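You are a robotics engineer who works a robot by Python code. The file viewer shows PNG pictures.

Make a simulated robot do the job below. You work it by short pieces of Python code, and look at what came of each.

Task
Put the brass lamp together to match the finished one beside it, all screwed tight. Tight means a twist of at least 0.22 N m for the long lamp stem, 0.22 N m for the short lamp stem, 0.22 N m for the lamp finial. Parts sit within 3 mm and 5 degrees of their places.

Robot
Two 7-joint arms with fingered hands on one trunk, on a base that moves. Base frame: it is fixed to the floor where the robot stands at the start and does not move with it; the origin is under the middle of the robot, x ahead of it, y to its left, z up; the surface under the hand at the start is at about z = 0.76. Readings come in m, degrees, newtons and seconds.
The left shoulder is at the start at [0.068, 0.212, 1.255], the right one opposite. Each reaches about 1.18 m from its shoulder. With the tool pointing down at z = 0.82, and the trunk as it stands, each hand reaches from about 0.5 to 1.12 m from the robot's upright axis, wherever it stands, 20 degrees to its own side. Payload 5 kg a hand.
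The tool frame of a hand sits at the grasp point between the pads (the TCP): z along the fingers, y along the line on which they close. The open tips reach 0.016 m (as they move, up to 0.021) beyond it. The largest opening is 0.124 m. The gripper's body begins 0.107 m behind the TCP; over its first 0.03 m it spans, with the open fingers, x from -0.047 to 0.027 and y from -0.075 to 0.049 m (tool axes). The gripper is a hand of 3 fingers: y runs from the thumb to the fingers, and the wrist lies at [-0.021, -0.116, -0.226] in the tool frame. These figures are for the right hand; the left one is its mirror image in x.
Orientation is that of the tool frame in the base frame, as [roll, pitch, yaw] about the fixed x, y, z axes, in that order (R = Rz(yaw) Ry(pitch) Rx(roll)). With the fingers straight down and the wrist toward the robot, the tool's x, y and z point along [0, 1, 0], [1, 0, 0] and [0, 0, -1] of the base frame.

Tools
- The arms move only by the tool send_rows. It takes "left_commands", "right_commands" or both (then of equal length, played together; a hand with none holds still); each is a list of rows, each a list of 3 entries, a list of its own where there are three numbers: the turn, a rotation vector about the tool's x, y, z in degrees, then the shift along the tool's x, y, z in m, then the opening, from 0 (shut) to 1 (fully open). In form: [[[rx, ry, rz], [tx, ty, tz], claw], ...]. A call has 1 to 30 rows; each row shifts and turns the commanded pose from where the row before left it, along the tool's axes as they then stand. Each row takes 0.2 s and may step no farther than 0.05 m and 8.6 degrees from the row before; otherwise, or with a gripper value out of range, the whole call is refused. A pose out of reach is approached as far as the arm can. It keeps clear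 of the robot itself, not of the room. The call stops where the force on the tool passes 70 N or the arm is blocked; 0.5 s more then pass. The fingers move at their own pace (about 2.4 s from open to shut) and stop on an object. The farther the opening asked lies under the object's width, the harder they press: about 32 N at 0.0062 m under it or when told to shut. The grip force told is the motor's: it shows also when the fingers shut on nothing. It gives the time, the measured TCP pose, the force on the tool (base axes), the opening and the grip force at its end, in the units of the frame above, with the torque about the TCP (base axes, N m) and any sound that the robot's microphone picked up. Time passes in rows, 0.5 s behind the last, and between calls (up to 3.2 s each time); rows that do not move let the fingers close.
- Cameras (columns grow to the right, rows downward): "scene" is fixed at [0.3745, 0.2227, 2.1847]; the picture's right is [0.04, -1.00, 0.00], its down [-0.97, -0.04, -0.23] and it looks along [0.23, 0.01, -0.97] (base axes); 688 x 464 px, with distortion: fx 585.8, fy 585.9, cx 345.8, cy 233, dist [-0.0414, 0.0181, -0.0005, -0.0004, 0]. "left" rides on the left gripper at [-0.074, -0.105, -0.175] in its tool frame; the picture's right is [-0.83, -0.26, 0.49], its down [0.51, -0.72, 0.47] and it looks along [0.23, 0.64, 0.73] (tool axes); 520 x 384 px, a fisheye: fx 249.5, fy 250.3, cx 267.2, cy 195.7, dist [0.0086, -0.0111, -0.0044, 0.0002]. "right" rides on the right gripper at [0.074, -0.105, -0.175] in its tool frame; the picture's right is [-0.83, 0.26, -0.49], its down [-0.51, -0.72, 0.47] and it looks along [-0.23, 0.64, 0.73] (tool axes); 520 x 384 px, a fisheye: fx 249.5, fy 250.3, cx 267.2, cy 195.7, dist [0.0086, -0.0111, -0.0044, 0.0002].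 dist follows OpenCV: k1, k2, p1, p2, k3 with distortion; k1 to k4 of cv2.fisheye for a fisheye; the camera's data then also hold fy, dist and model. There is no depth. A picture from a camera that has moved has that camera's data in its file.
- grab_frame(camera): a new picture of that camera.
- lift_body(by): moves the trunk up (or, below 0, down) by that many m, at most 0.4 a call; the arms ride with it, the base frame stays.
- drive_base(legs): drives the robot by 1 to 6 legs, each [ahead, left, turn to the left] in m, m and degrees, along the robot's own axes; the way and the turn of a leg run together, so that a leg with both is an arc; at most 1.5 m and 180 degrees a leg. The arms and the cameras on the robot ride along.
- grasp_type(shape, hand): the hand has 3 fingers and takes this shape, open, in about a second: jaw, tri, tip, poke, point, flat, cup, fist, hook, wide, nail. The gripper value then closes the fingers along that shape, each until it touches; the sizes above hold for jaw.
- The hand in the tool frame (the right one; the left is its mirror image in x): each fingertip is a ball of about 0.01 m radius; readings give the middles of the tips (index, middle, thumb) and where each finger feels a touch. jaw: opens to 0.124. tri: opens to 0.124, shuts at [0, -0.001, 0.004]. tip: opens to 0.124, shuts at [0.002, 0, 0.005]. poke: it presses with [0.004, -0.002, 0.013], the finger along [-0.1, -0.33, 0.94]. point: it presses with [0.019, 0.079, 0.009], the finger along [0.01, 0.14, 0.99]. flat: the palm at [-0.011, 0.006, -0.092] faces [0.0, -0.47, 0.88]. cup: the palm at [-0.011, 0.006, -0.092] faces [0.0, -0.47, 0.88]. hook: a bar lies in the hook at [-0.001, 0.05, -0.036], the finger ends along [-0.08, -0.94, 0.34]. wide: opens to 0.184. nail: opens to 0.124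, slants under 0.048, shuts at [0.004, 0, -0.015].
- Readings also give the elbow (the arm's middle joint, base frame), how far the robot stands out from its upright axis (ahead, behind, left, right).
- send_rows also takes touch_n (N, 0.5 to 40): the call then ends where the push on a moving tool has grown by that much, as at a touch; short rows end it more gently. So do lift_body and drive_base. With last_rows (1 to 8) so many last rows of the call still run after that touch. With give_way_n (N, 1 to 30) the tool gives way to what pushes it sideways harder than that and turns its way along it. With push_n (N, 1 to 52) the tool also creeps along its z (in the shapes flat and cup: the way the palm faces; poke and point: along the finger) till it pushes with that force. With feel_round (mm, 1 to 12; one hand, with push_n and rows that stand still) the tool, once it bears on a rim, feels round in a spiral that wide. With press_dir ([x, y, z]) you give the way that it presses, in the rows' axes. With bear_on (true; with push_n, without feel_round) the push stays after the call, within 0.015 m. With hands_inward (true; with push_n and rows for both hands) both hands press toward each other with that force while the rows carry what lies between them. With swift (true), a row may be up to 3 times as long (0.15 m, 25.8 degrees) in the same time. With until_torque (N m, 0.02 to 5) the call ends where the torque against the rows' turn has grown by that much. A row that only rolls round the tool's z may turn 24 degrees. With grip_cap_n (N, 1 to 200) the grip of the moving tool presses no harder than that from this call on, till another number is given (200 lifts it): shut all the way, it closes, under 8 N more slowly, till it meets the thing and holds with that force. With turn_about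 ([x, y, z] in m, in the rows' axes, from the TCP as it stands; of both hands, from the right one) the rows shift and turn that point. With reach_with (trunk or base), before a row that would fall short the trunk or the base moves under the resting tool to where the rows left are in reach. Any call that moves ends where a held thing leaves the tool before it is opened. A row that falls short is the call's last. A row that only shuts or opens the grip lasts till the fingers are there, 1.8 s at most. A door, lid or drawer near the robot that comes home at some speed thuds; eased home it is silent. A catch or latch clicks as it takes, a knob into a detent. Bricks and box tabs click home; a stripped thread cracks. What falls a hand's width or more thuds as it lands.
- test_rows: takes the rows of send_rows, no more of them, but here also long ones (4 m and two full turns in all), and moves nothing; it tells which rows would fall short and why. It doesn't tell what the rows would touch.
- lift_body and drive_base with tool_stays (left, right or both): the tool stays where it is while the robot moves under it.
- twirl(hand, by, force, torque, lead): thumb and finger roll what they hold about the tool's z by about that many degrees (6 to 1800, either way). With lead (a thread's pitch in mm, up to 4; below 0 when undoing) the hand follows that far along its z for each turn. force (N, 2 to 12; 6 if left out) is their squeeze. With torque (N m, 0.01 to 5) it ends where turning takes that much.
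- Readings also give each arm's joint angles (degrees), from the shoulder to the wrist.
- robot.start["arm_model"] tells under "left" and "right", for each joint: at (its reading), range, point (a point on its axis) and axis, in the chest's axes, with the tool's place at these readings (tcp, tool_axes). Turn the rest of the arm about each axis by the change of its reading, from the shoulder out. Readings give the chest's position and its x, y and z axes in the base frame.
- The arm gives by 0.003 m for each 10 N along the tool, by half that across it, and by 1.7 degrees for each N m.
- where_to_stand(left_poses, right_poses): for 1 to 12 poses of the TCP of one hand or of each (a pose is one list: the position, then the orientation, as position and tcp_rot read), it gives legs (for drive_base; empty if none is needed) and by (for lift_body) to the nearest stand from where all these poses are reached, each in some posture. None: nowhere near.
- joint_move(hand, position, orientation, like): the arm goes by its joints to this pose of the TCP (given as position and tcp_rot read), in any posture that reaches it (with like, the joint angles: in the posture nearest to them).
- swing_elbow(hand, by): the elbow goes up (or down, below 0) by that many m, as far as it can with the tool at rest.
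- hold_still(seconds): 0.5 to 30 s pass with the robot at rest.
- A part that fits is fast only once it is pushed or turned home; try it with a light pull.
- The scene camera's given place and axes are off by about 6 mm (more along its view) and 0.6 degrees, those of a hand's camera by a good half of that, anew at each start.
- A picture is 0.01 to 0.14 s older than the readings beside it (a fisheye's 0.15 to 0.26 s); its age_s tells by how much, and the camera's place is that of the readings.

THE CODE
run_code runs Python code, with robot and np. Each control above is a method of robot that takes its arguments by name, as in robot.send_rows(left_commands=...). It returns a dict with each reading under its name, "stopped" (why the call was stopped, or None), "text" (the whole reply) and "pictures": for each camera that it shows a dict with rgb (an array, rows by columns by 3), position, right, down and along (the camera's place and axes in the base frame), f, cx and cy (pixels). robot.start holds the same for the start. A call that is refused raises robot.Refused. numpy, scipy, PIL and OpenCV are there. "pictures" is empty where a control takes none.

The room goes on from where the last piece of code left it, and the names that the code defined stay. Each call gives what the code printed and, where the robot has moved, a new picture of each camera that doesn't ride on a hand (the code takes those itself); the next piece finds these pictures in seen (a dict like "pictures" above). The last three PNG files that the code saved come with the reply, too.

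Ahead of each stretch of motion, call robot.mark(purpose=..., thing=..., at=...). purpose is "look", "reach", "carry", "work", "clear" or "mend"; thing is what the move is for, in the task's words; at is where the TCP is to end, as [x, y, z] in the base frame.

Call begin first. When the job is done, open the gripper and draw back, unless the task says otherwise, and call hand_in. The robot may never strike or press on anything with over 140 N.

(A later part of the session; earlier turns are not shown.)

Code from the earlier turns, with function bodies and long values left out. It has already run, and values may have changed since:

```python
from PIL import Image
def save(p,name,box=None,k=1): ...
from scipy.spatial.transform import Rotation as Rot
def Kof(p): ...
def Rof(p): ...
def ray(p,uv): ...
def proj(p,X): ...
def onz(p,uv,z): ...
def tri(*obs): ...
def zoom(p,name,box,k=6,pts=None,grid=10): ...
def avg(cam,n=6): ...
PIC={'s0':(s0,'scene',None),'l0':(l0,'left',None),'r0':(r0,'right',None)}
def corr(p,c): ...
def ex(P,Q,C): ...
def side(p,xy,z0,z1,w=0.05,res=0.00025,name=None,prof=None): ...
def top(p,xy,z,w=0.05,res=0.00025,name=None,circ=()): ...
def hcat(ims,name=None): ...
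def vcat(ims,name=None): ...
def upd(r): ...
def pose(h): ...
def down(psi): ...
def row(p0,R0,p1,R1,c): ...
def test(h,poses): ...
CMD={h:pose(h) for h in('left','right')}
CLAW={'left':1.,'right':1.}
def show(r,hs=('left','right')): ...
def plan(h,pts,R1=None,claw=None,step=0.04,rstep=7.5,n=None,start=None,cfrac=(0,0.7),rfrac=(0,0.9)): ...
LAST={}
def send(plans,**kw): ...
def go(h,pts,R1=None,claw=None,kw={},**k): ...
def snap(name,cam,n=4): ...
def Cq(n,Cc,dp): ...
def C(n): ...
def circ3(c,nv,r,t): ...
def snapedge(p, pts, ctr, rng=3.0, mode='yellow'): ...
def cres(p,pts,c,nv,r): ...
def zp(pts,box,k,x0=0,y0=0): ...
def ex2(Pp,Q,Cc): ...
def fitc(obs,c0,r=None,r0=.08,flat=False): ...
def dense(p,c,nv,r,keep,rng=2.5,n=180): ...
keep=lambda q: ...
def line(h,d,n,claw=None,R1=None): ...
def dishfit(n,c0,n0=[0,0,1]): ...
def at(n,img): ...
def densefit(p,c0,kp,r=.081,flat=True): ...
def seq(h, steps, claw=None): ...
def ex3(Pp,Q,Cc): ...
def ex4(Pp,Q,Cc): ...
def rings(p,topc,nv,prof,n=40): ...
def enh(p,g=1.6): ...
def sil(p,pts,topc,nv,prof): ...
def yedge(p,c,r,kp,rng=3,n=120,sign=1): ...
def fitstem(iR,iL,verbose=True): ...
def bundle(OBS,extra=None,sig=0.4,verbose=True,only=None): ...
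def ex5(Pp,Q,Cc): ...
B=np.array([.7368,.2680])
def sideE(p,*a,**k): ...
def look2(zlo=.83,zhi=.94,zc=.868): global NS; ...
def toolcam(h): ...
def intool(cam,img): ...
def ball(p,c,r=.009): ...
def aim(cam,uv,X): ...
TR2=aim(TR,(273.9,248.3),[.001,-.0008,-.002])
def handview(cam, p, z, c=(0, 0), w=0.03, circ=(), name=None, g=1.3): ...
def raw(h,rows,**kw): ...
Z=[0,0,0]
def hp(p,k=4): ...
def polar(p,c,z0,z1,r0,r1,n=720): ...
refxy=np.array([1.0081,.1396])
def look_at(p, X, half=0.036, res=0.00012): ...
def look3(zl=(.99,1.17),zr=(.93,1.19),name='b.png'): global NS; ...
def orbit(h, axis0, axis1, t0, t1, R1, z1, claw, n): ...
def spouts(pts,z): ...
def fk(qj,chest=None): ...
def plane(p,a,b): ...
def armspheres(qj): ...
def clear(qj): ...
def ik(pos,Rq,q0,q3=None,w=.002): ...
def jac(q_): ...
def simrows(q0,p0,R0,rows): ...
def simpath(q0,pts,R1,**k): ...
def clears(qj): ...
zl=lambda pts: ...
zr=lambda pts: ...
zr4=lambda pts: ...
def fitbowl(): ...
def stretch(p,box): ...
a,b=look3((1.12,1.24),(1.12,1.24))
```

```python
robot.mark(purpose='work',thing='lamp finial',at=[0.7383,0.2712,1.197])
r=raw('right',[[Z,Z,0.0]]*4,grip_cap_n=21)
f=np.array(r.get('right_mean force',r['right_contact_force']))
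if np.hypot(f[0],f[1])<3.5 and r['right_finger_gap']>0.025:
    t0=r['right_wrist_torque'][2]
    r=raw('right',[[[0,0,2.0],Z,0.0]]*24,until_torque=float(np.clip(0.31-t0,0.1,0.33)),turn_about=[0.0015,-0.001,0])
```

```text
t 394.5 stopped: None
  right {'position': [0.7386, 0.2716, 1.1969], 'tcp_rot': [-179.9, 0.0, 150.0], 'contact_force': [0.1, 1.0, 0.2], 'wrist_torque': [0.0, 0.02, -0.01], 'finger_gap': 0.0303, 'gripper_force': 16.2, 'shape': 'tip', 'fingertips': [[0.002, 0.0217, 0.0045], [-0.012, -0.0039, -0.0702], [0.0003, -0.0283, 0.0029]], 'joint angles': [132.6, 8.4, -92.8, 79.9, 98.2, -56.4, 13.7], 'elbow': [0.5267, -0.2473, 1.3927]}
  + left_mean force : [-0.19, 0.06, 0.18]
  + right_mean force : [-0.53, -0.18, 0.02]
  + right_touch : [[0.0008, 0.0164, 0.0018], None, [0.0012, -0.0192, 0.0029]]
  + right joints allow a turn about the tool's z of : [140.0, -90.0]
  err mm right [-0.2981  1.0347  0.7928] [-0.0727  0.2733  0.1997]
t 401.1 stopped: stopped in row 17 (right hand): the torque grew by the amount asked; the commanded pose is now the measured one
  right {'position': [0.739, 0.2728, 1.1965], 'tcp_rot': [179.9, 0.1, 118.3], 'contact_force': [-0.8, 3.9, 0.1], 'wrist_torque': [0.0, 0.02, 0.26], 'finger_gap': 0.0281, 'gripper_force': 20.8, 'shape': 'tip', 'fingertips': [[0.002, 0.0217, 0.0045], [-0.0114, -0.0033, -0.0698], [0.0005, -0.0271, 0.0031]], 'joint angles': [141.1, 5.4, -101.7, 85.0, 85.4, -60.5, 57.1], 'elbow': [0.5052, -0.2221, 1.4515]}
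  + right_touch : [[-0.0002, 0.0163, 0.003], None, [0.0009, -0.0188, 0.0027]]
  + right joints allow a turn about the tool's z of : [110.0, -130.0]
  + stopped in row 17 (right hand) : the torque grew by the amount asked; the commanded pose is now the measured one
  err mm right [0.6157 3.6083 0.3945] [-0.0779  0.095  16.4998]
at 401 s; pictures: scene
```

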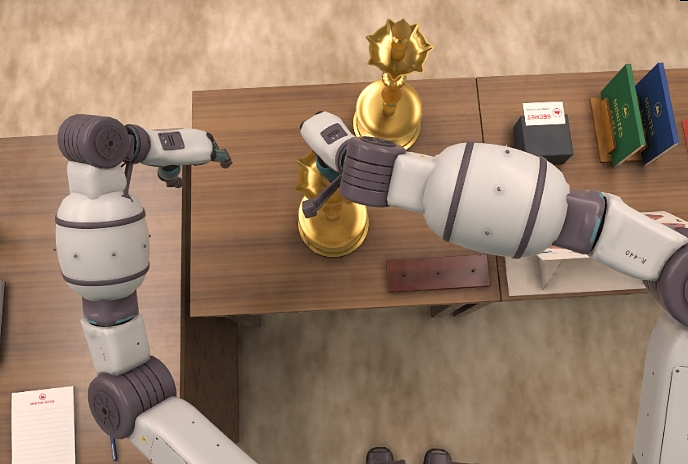

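```python
a,b=look3((1.12,1.24),(1.12,1.24))
print(a,b)
hcat([side(C('ll15'),B,.70,1.24,.11,.0006),side(C(b),B,.70,1.24,.11,.0006)],'c.png')
A=PIC['ll15'][0]['rgb'].astype(int); Bq=PIC[b][0]['rgb'].astype(int)
d=np.clip(np.abs(A-Bq)*3,0,255).astype(np.uint8)
hcat([Image.fromarray(PIC['ll15'][0]['rgb'][0:240,220:400]).resize((540,720),Image.BICUBIC),Image.fromarray(PIC[b][0]['rgb'][0:240,220:400]).resize((540,720),Image.BICUBIC),Image.fromarray(d[0:240,220:400]).resize((540,720),Image.BICUBIC)],'a.png')
print(LAST['r']['text'][-300:])
```

```text
rr16 cam in tool [ 0.0729 -0.1062 -0.1754] [-0.2298  0.6416  0.7318]
ll16 cam in tool [-0.0746 -0.1068 -0.1754] [0.2306 0.6405 0.7324]
rr16 ll16
 [-0.0011, -0.0015, -0.0]
stands out: [0.798, 0.26, 0.732, 0.297]
chest position: [0.0502, 0.0006, 1.2634]
chest axes: [[0.9, -0.0002, -0.4359], [0.0, 1.0, -0.0004], [0.4359, 0.0003, 0.9]]
stopped in row 17 (right hand): the torque grew by the amount asked; the commanded pose is now the measured one
at 401 s; pictures: b.png, c.png, a.png
```

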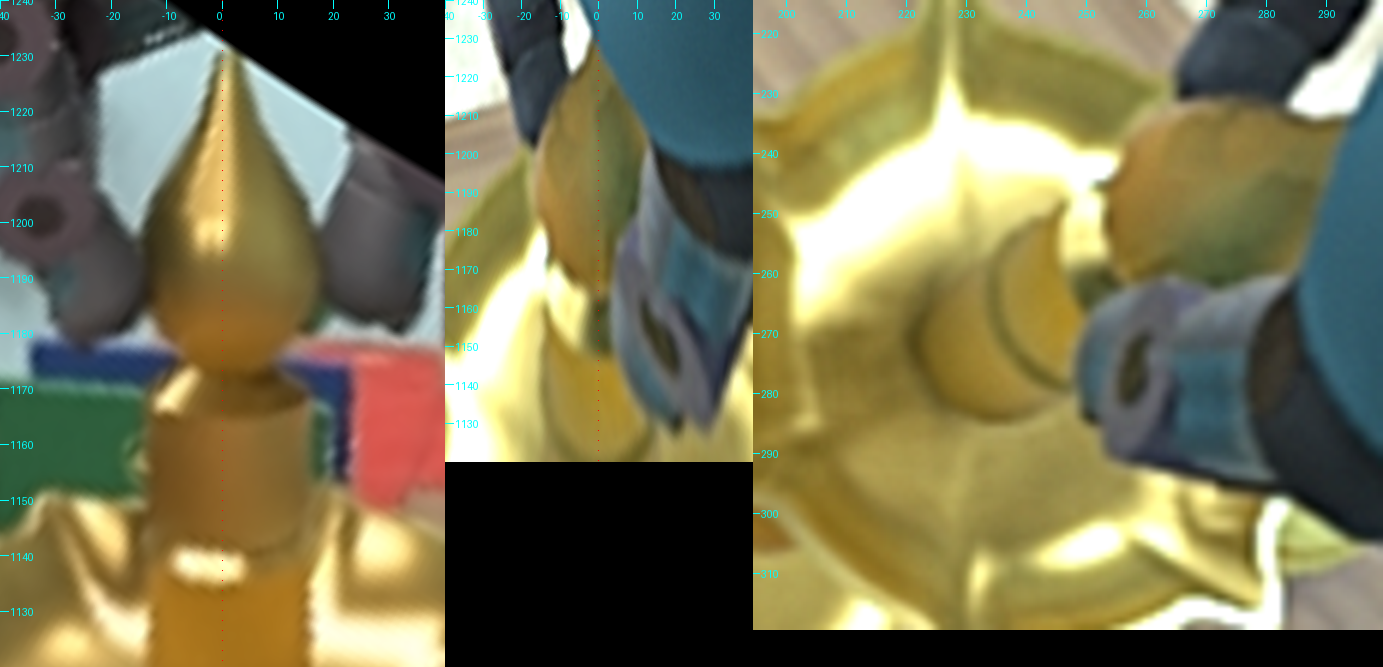

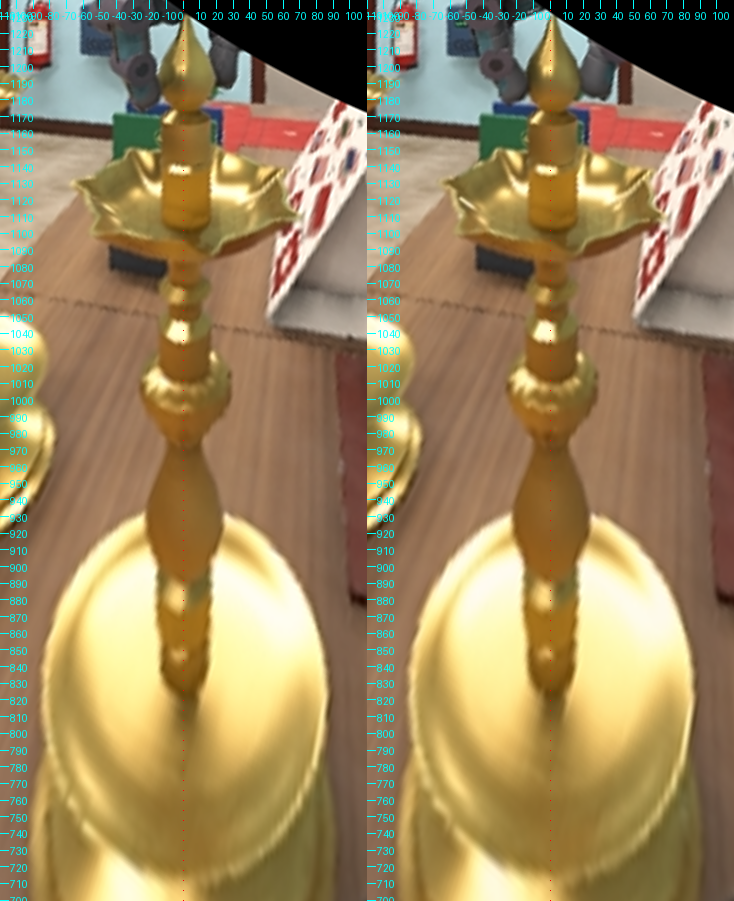

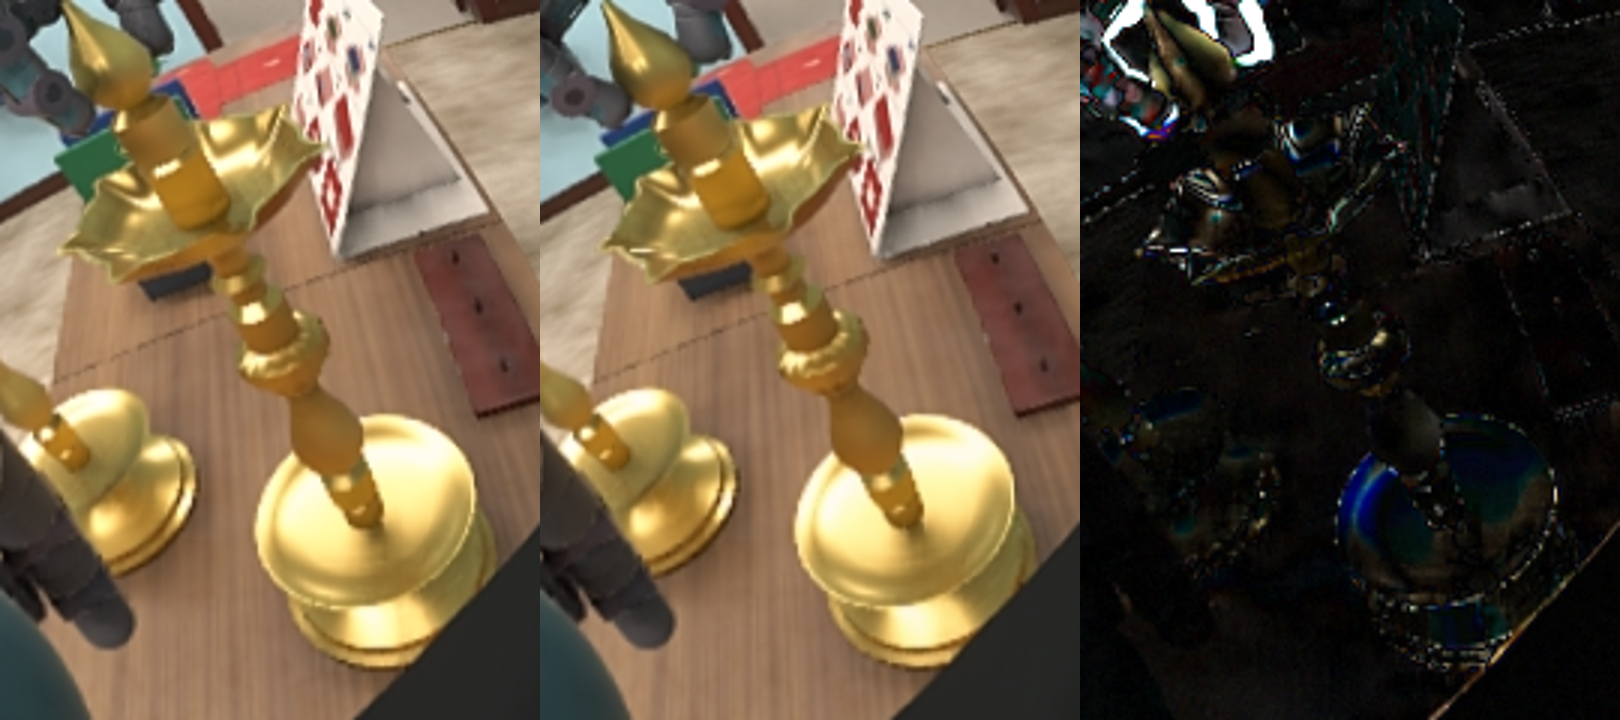

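```python
sh=CMD['right'][1].inv().apply([-0.0001,0.0005,0]).round(5).tolist()
rows=[[[0,0,1.0],sh if i<2 else Z,0.0] for i in range(9)]+[[Z,Z,0.0]]*2
r=raw('right',rows,until_torque=0.08,turn_about=[0.0005,-0.001,0])
```

```text
t 403.7 stopped: None
  right {'position': [0.7381, 0.2719, 1.1961], 'tcp_rot': [179.9, -0.2, 109.6], 'contact_force': [-0.7, 2.0, -1.1], 'wrist_torque': [0.01, 0.07, 0.32], 'finger_gap': 0.0285, 'gripper_force': 20.7, 'shape': 'tip', 'fingertips': [[0.002, 0.0217, 0.0045], [-0.0114, -0.0033, -0.0698], [-0.0011, -0.0256, 0.003]], 'joint angles': [142.4, 3.8, -102.9, 85.0, 83.6, -64.2, 67.0], 'elbow': [0.5014, -0.2065, 1.4651]}
  + left_mean force : [-0.23, -0.22, 0.05]
  + right_mean force : [-0.13, 1.6, -0.29]
  + right_touch : [[0.0009, 0.0155, 0.0021], None, [-0.0013, -0.0192, 0.0025]]
  + right joints allow a turn about the tool's z of : [100.0, -130.0]
  err mm right [-0.6999 -1.7315 -0.3989] [0.2622 0.1079 0.3   ]
at 404 s; pictures: scene
```

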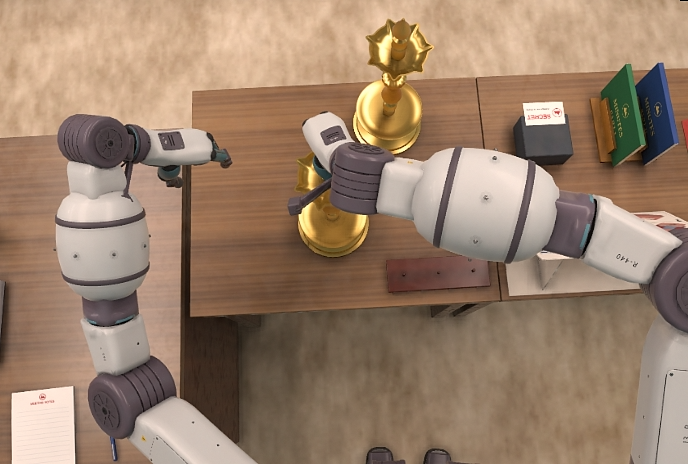

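```python
snap('ll17','left',6); snap('rr17','right',4); snap('s17','scene',4)
hcat([side(C('ll15'),B,.75,1.24,.11,.0006),side(C('ll17'),B,.75,1.24,.11,.0006),side(C('ll17'),refxy,.75,1.24,.11,.0006)],'c.png')
print(robot.start.get('left_position'),robot.start.get('right_position'),robot.start.get('right_tcp_rot'))
```

```text
ll17 cam in tool [-0.0744 -0.1069 -0.1754] [0.2296 0.6409 0.7325]
rr17 cam in tool [ 0.0751 -0.1068 -0.1749] [-0.2309  0.6412  0.7317]
[0.5238, 0.5002, 1.0979] [0.7874, -0.079, 1.0285] [180.0, 0.0, 90.0]
at 404 s; pictures: c.png
```

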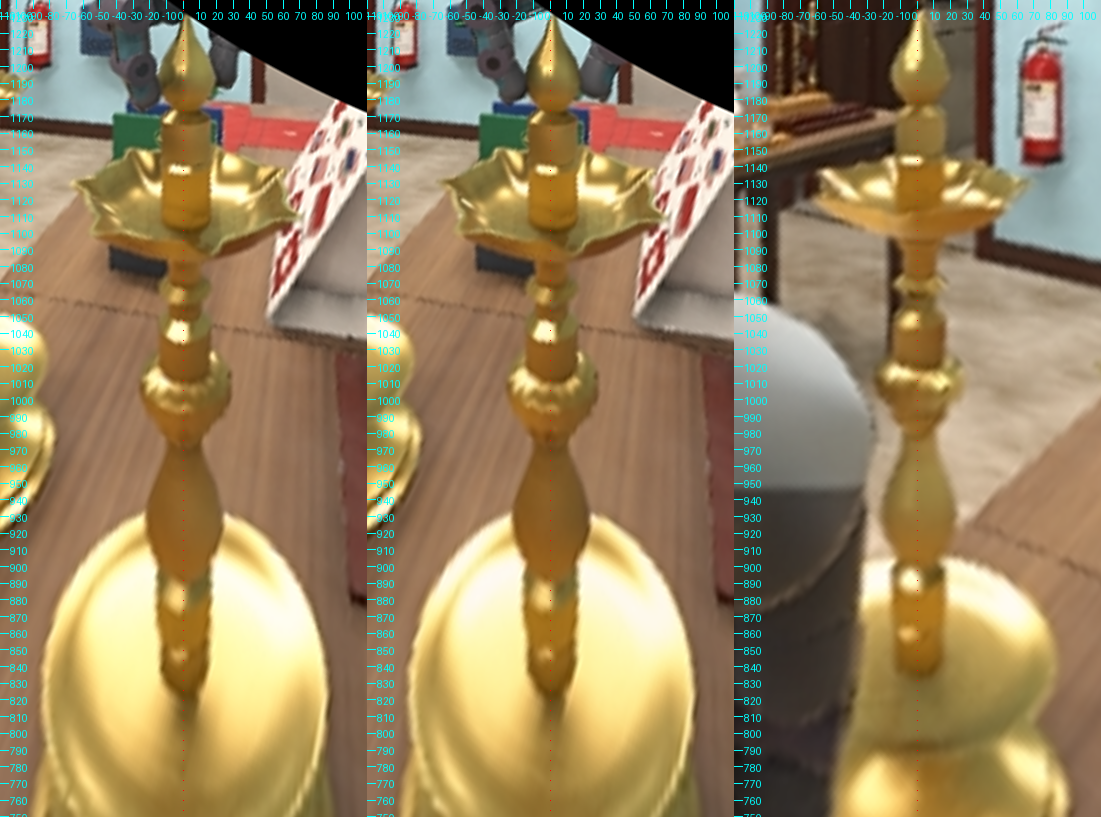

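```python
q0=LAST['r']['right_joint angles']; p0=CMD['right'][0]
pts=[(p0[0],p0[1],1.262),(p0[0]-0.03,p0[1]-0.05,1.285),(0.62,0.04,1.27)]
out=simpath(q0,pts,down(15))
print(type(out), len(out))
try:
    for o in out: print(o)
except Exception as e: print(e)
keep=CLAW['right']; CLAW['right']=0.42
pl=plan('right',pts,down(15),0.55,step=0.035,rfrac=(0.3,0.95)); CLAW['right']=keep
print(len(pl[0])); 
P,Rr=CMD['right']
for a_,t_,c_ in pl[0]:
    P=P+Rr.apply(t_); Rr=Rr*Rot.from_rotvec(np.radians(a_)); print(P.round(4),round(c_,2))
print(robot.test_rows(right_commands=pl[0])['text'])
```

```text
<class 'list'> 11
[ 143.1098    3.6516 -102.2369   84.1747   84.6311  -65.0131   66.1815]
[ 144.5211    3.3593 -100.9494   82.4378   86.6145  -66.6633   64.5357]
[146.356    3.8667 -99.5602  81.6471  88.6463 -68.637   63.1824]
[148.0412   7.5797 -99.1786  86.7335  89.0562 -69.6275  64.8636]
[149.2546  11.5663 -99.2329  92.3374  88.9241 -70.1244  66.8928]
[150.3078  15.5497 -99.3731  97.6567  88.7396 -70.5464  68.6435]
[151.2795  19.5339 -99.5395 102.6299  88.5942 -70.9718  70.0349]
[152.1534  23.5518 -99.7652 107.312   88.4383 -71.374   71.0977]
[ 152.9125   27.6264 -100.081   111.738    88.2189  -71.7328   71.8514]
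[ 153.3616   31.0131 -100.3658  115.1143   87.9791  -71.8438   71.9382]
[ 153.5353   32.7446 -100.5275  116.7455   87.8292  -71.851    71.8343]
12
[0.7388 0.2736 1.2094] 0.43
[0.7388 0.2736 1.2353] 0.44
[0.7376 0.2717 1.2669] 0.46
[0.7225 0.2471 1.2807] 0.48
[0.7065 0.2195 1.285 ] 0.49
[0.6912 0.191  1.2849] 0.51
[0.6763 0.1623 1.2844] 0.53
[0.662  0.1334 1.283 ] 0.55
[0.6481 0.1044 1.2805] 0.55
[0.6349 0.0751 1.2767] 0.55
[0.6249 0.0517 1.2725] 0.55
[0.62 0.04 1.27] 0.55
every row is in reach
right fingertips at the last pose, as now bent (base frame): [[0.638, 0.046, 1.265], [0.617, 0.026, 1.34], [0.592, 0.031, 1.266]]
at 404 s; pictures: scene
```

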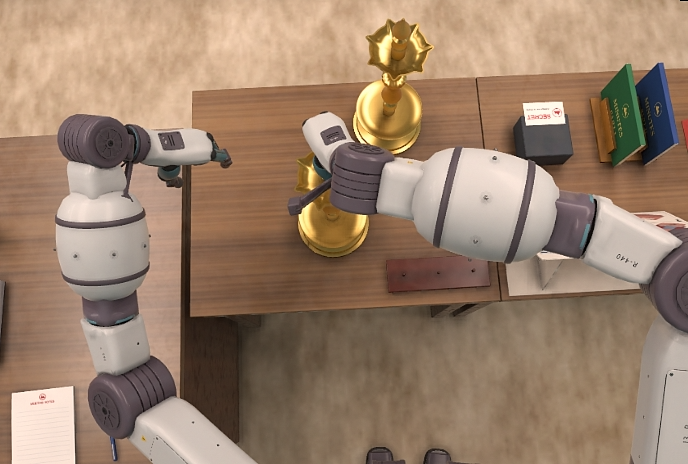

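```python
for o in out[::2]: print(clears(o))
robot.mark(purpose='clear',thing='lamp finial',at=[0.62,0.04,1.27])
rows=[[Z,Z,0.42],[Z,Z,0.42]]+pl[0]
r=send({'right':(rows,pl[1],pl[2])})
```

```text
[0.369 0.036 0.174 0.425]
[0.397 0.093 0.186 0.472]
[0.418 0.112 0.196 0.453]
[0.372 0.149 0.214 0.427]
[0.32  0.201 0.244 0.407]
[0.29  0.235 0.266 0.397]
t 408.0 stopped: None
  right {'position': [0.618, 0.0386, 1.271], 'tcp_rot': [179.8, -0.2, 104.9], 'contact_force': [0.4, 0.4, 0.2], 'wrist_torque': [-0.04, 0.01, 0.01], 'finger_gap': 0.0664, 'gripper_force': 0.1, 'shape': 'tip', 'fingertips': [[0.0005, 0.0432, 0.0051], [-0.0112, -0.0044, -0.0571], [-0.0002, -0.0453, 0.0028]], 'joint angles': [151.0, 33.4, -97.7, 117.3, 86.3, -74.1, 72.3], 'elbow': [0.415, -0.4466, 1.4913]}
  + right joints allow a turn about the tool's z of : [130.0, -220.0]
  err mm right [-2.  -1.4  1. ] [ 0.2448 -0.1416 -0.1003]
at 408 s; pictures: scene
```

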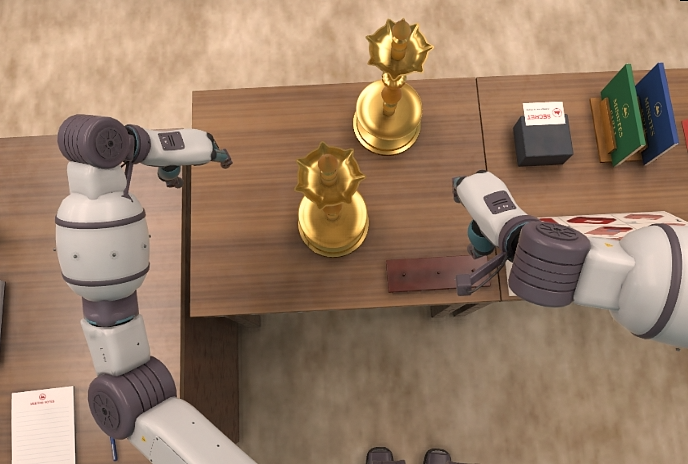

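```python
snap('lF','left',6); snap('rF','right',6); snap('sF','scene',4)
hcat([side(C('lF'),B,.75,1.25,.10,.0006),side(C('lF'),refxy,.75,1.25,.10,.0006),side(C('rF'),B,.75,1.25,.10,.0006),side(C('rF'),refxy,.75,1.25,.10,.0006)],'c.png')
s0=robot.start['pictures']['scene']['rgb']; s1=PIC['sF'][0]['rgb']
hcat([Image.fromarray(s0),Image.fromarray(s1)],'a.png')
hcat([Image.fromarray(PIC['rF'][0]['rgb']).resize((780,576)),Image.fromarray(PIC['lF'][0]['rgb']).resize((780,576))],'b.png')
```

```text
lF cam in tool [-0.0745 -0.1069 -0.1753] [0.2299 0.6409 0.7323]
rF cam in tool [ 0.074  -0.1054 -0.1731] [-0.2334  0.6395  0.7325]
at 408 s; pictures: c.png, a.png, b.png
```

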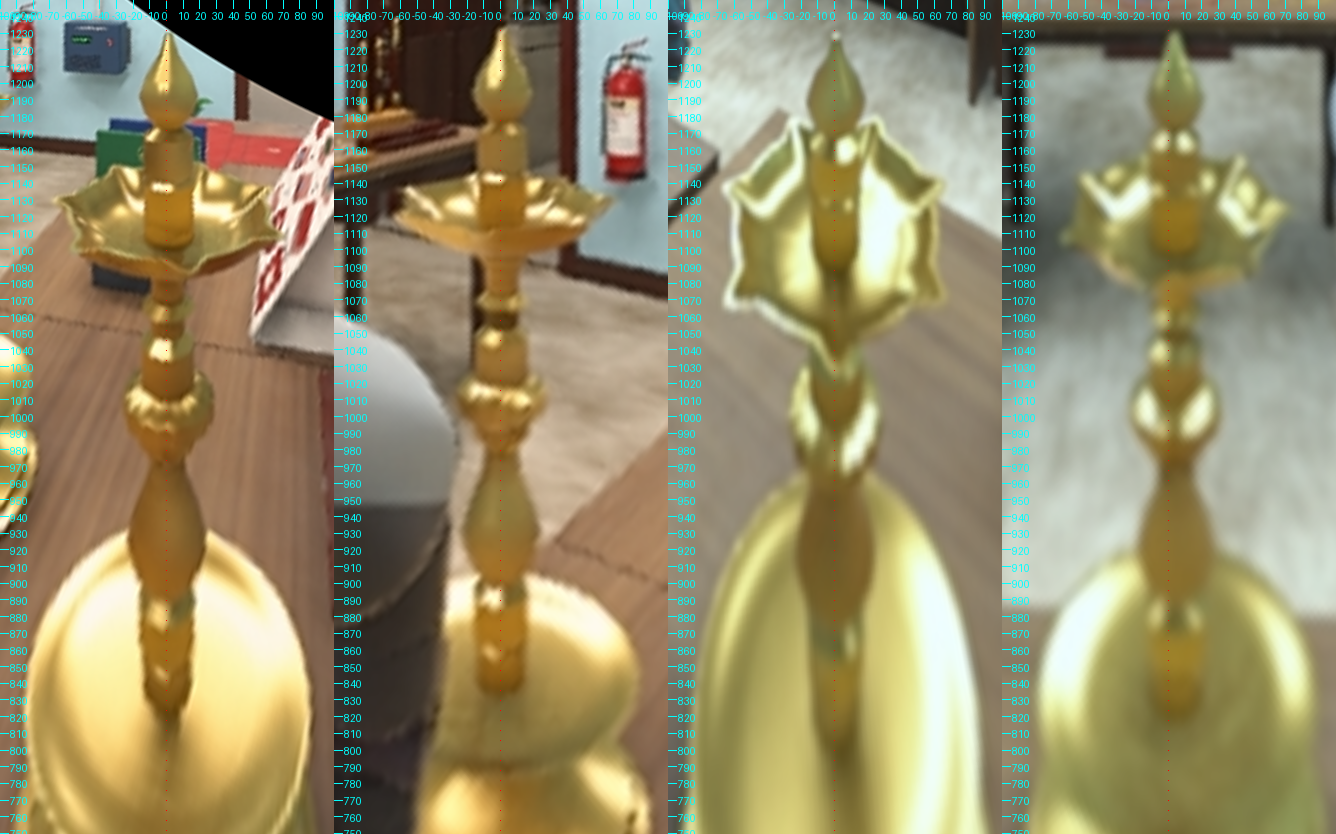

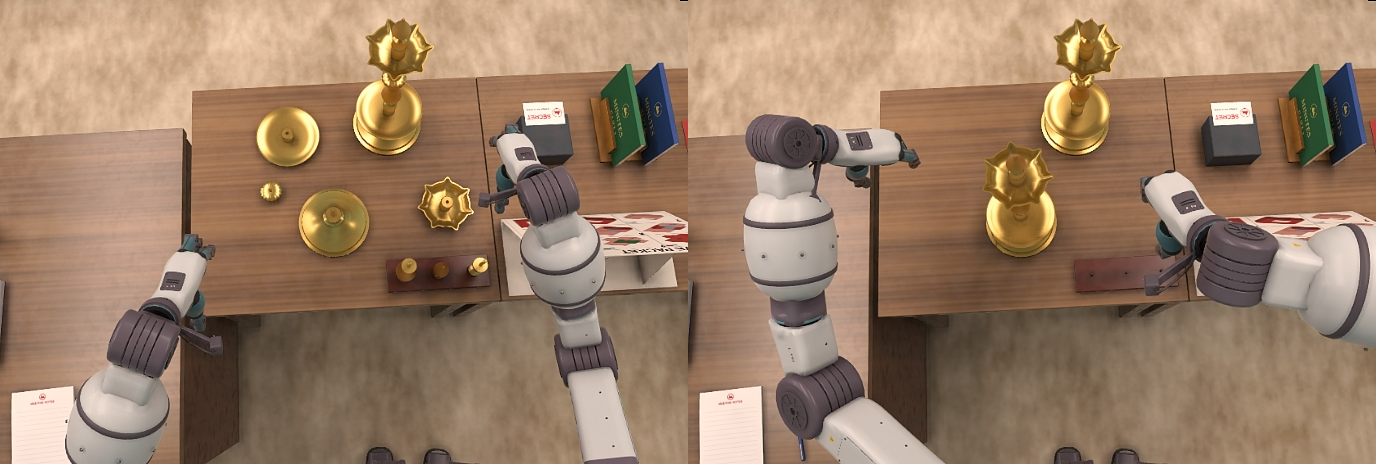

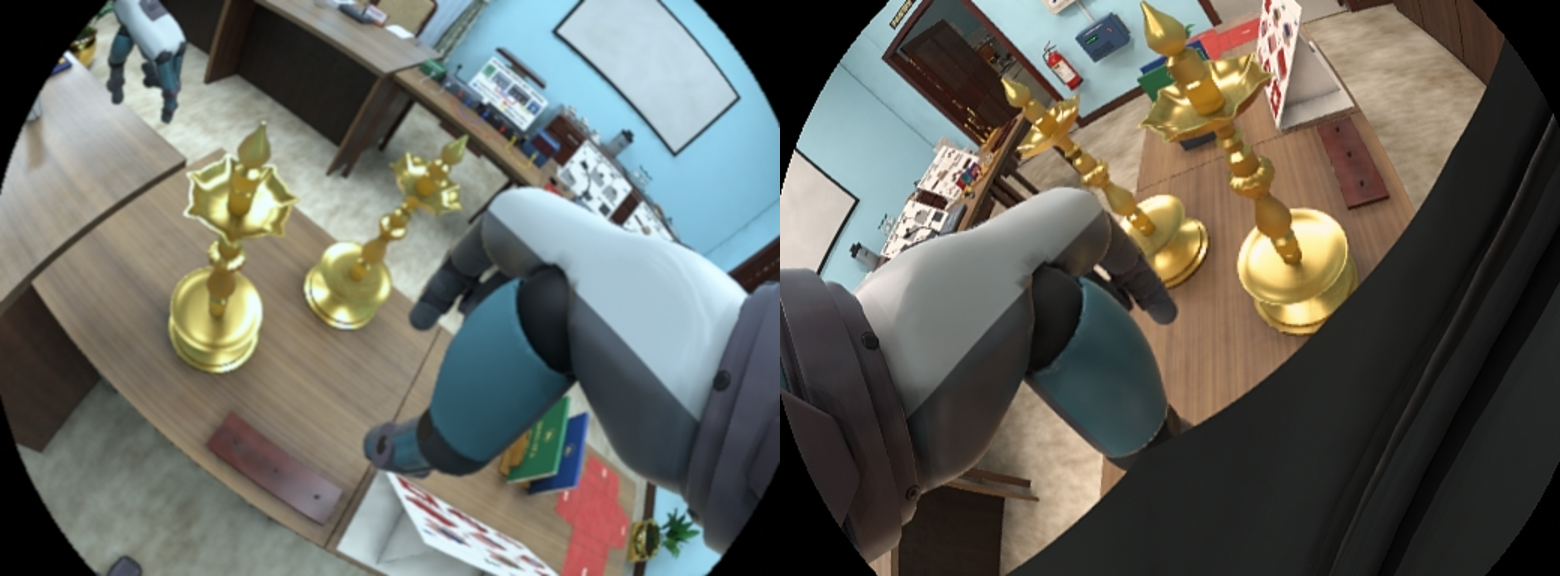

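Request:
hand_in()

```text
Handed in.
```

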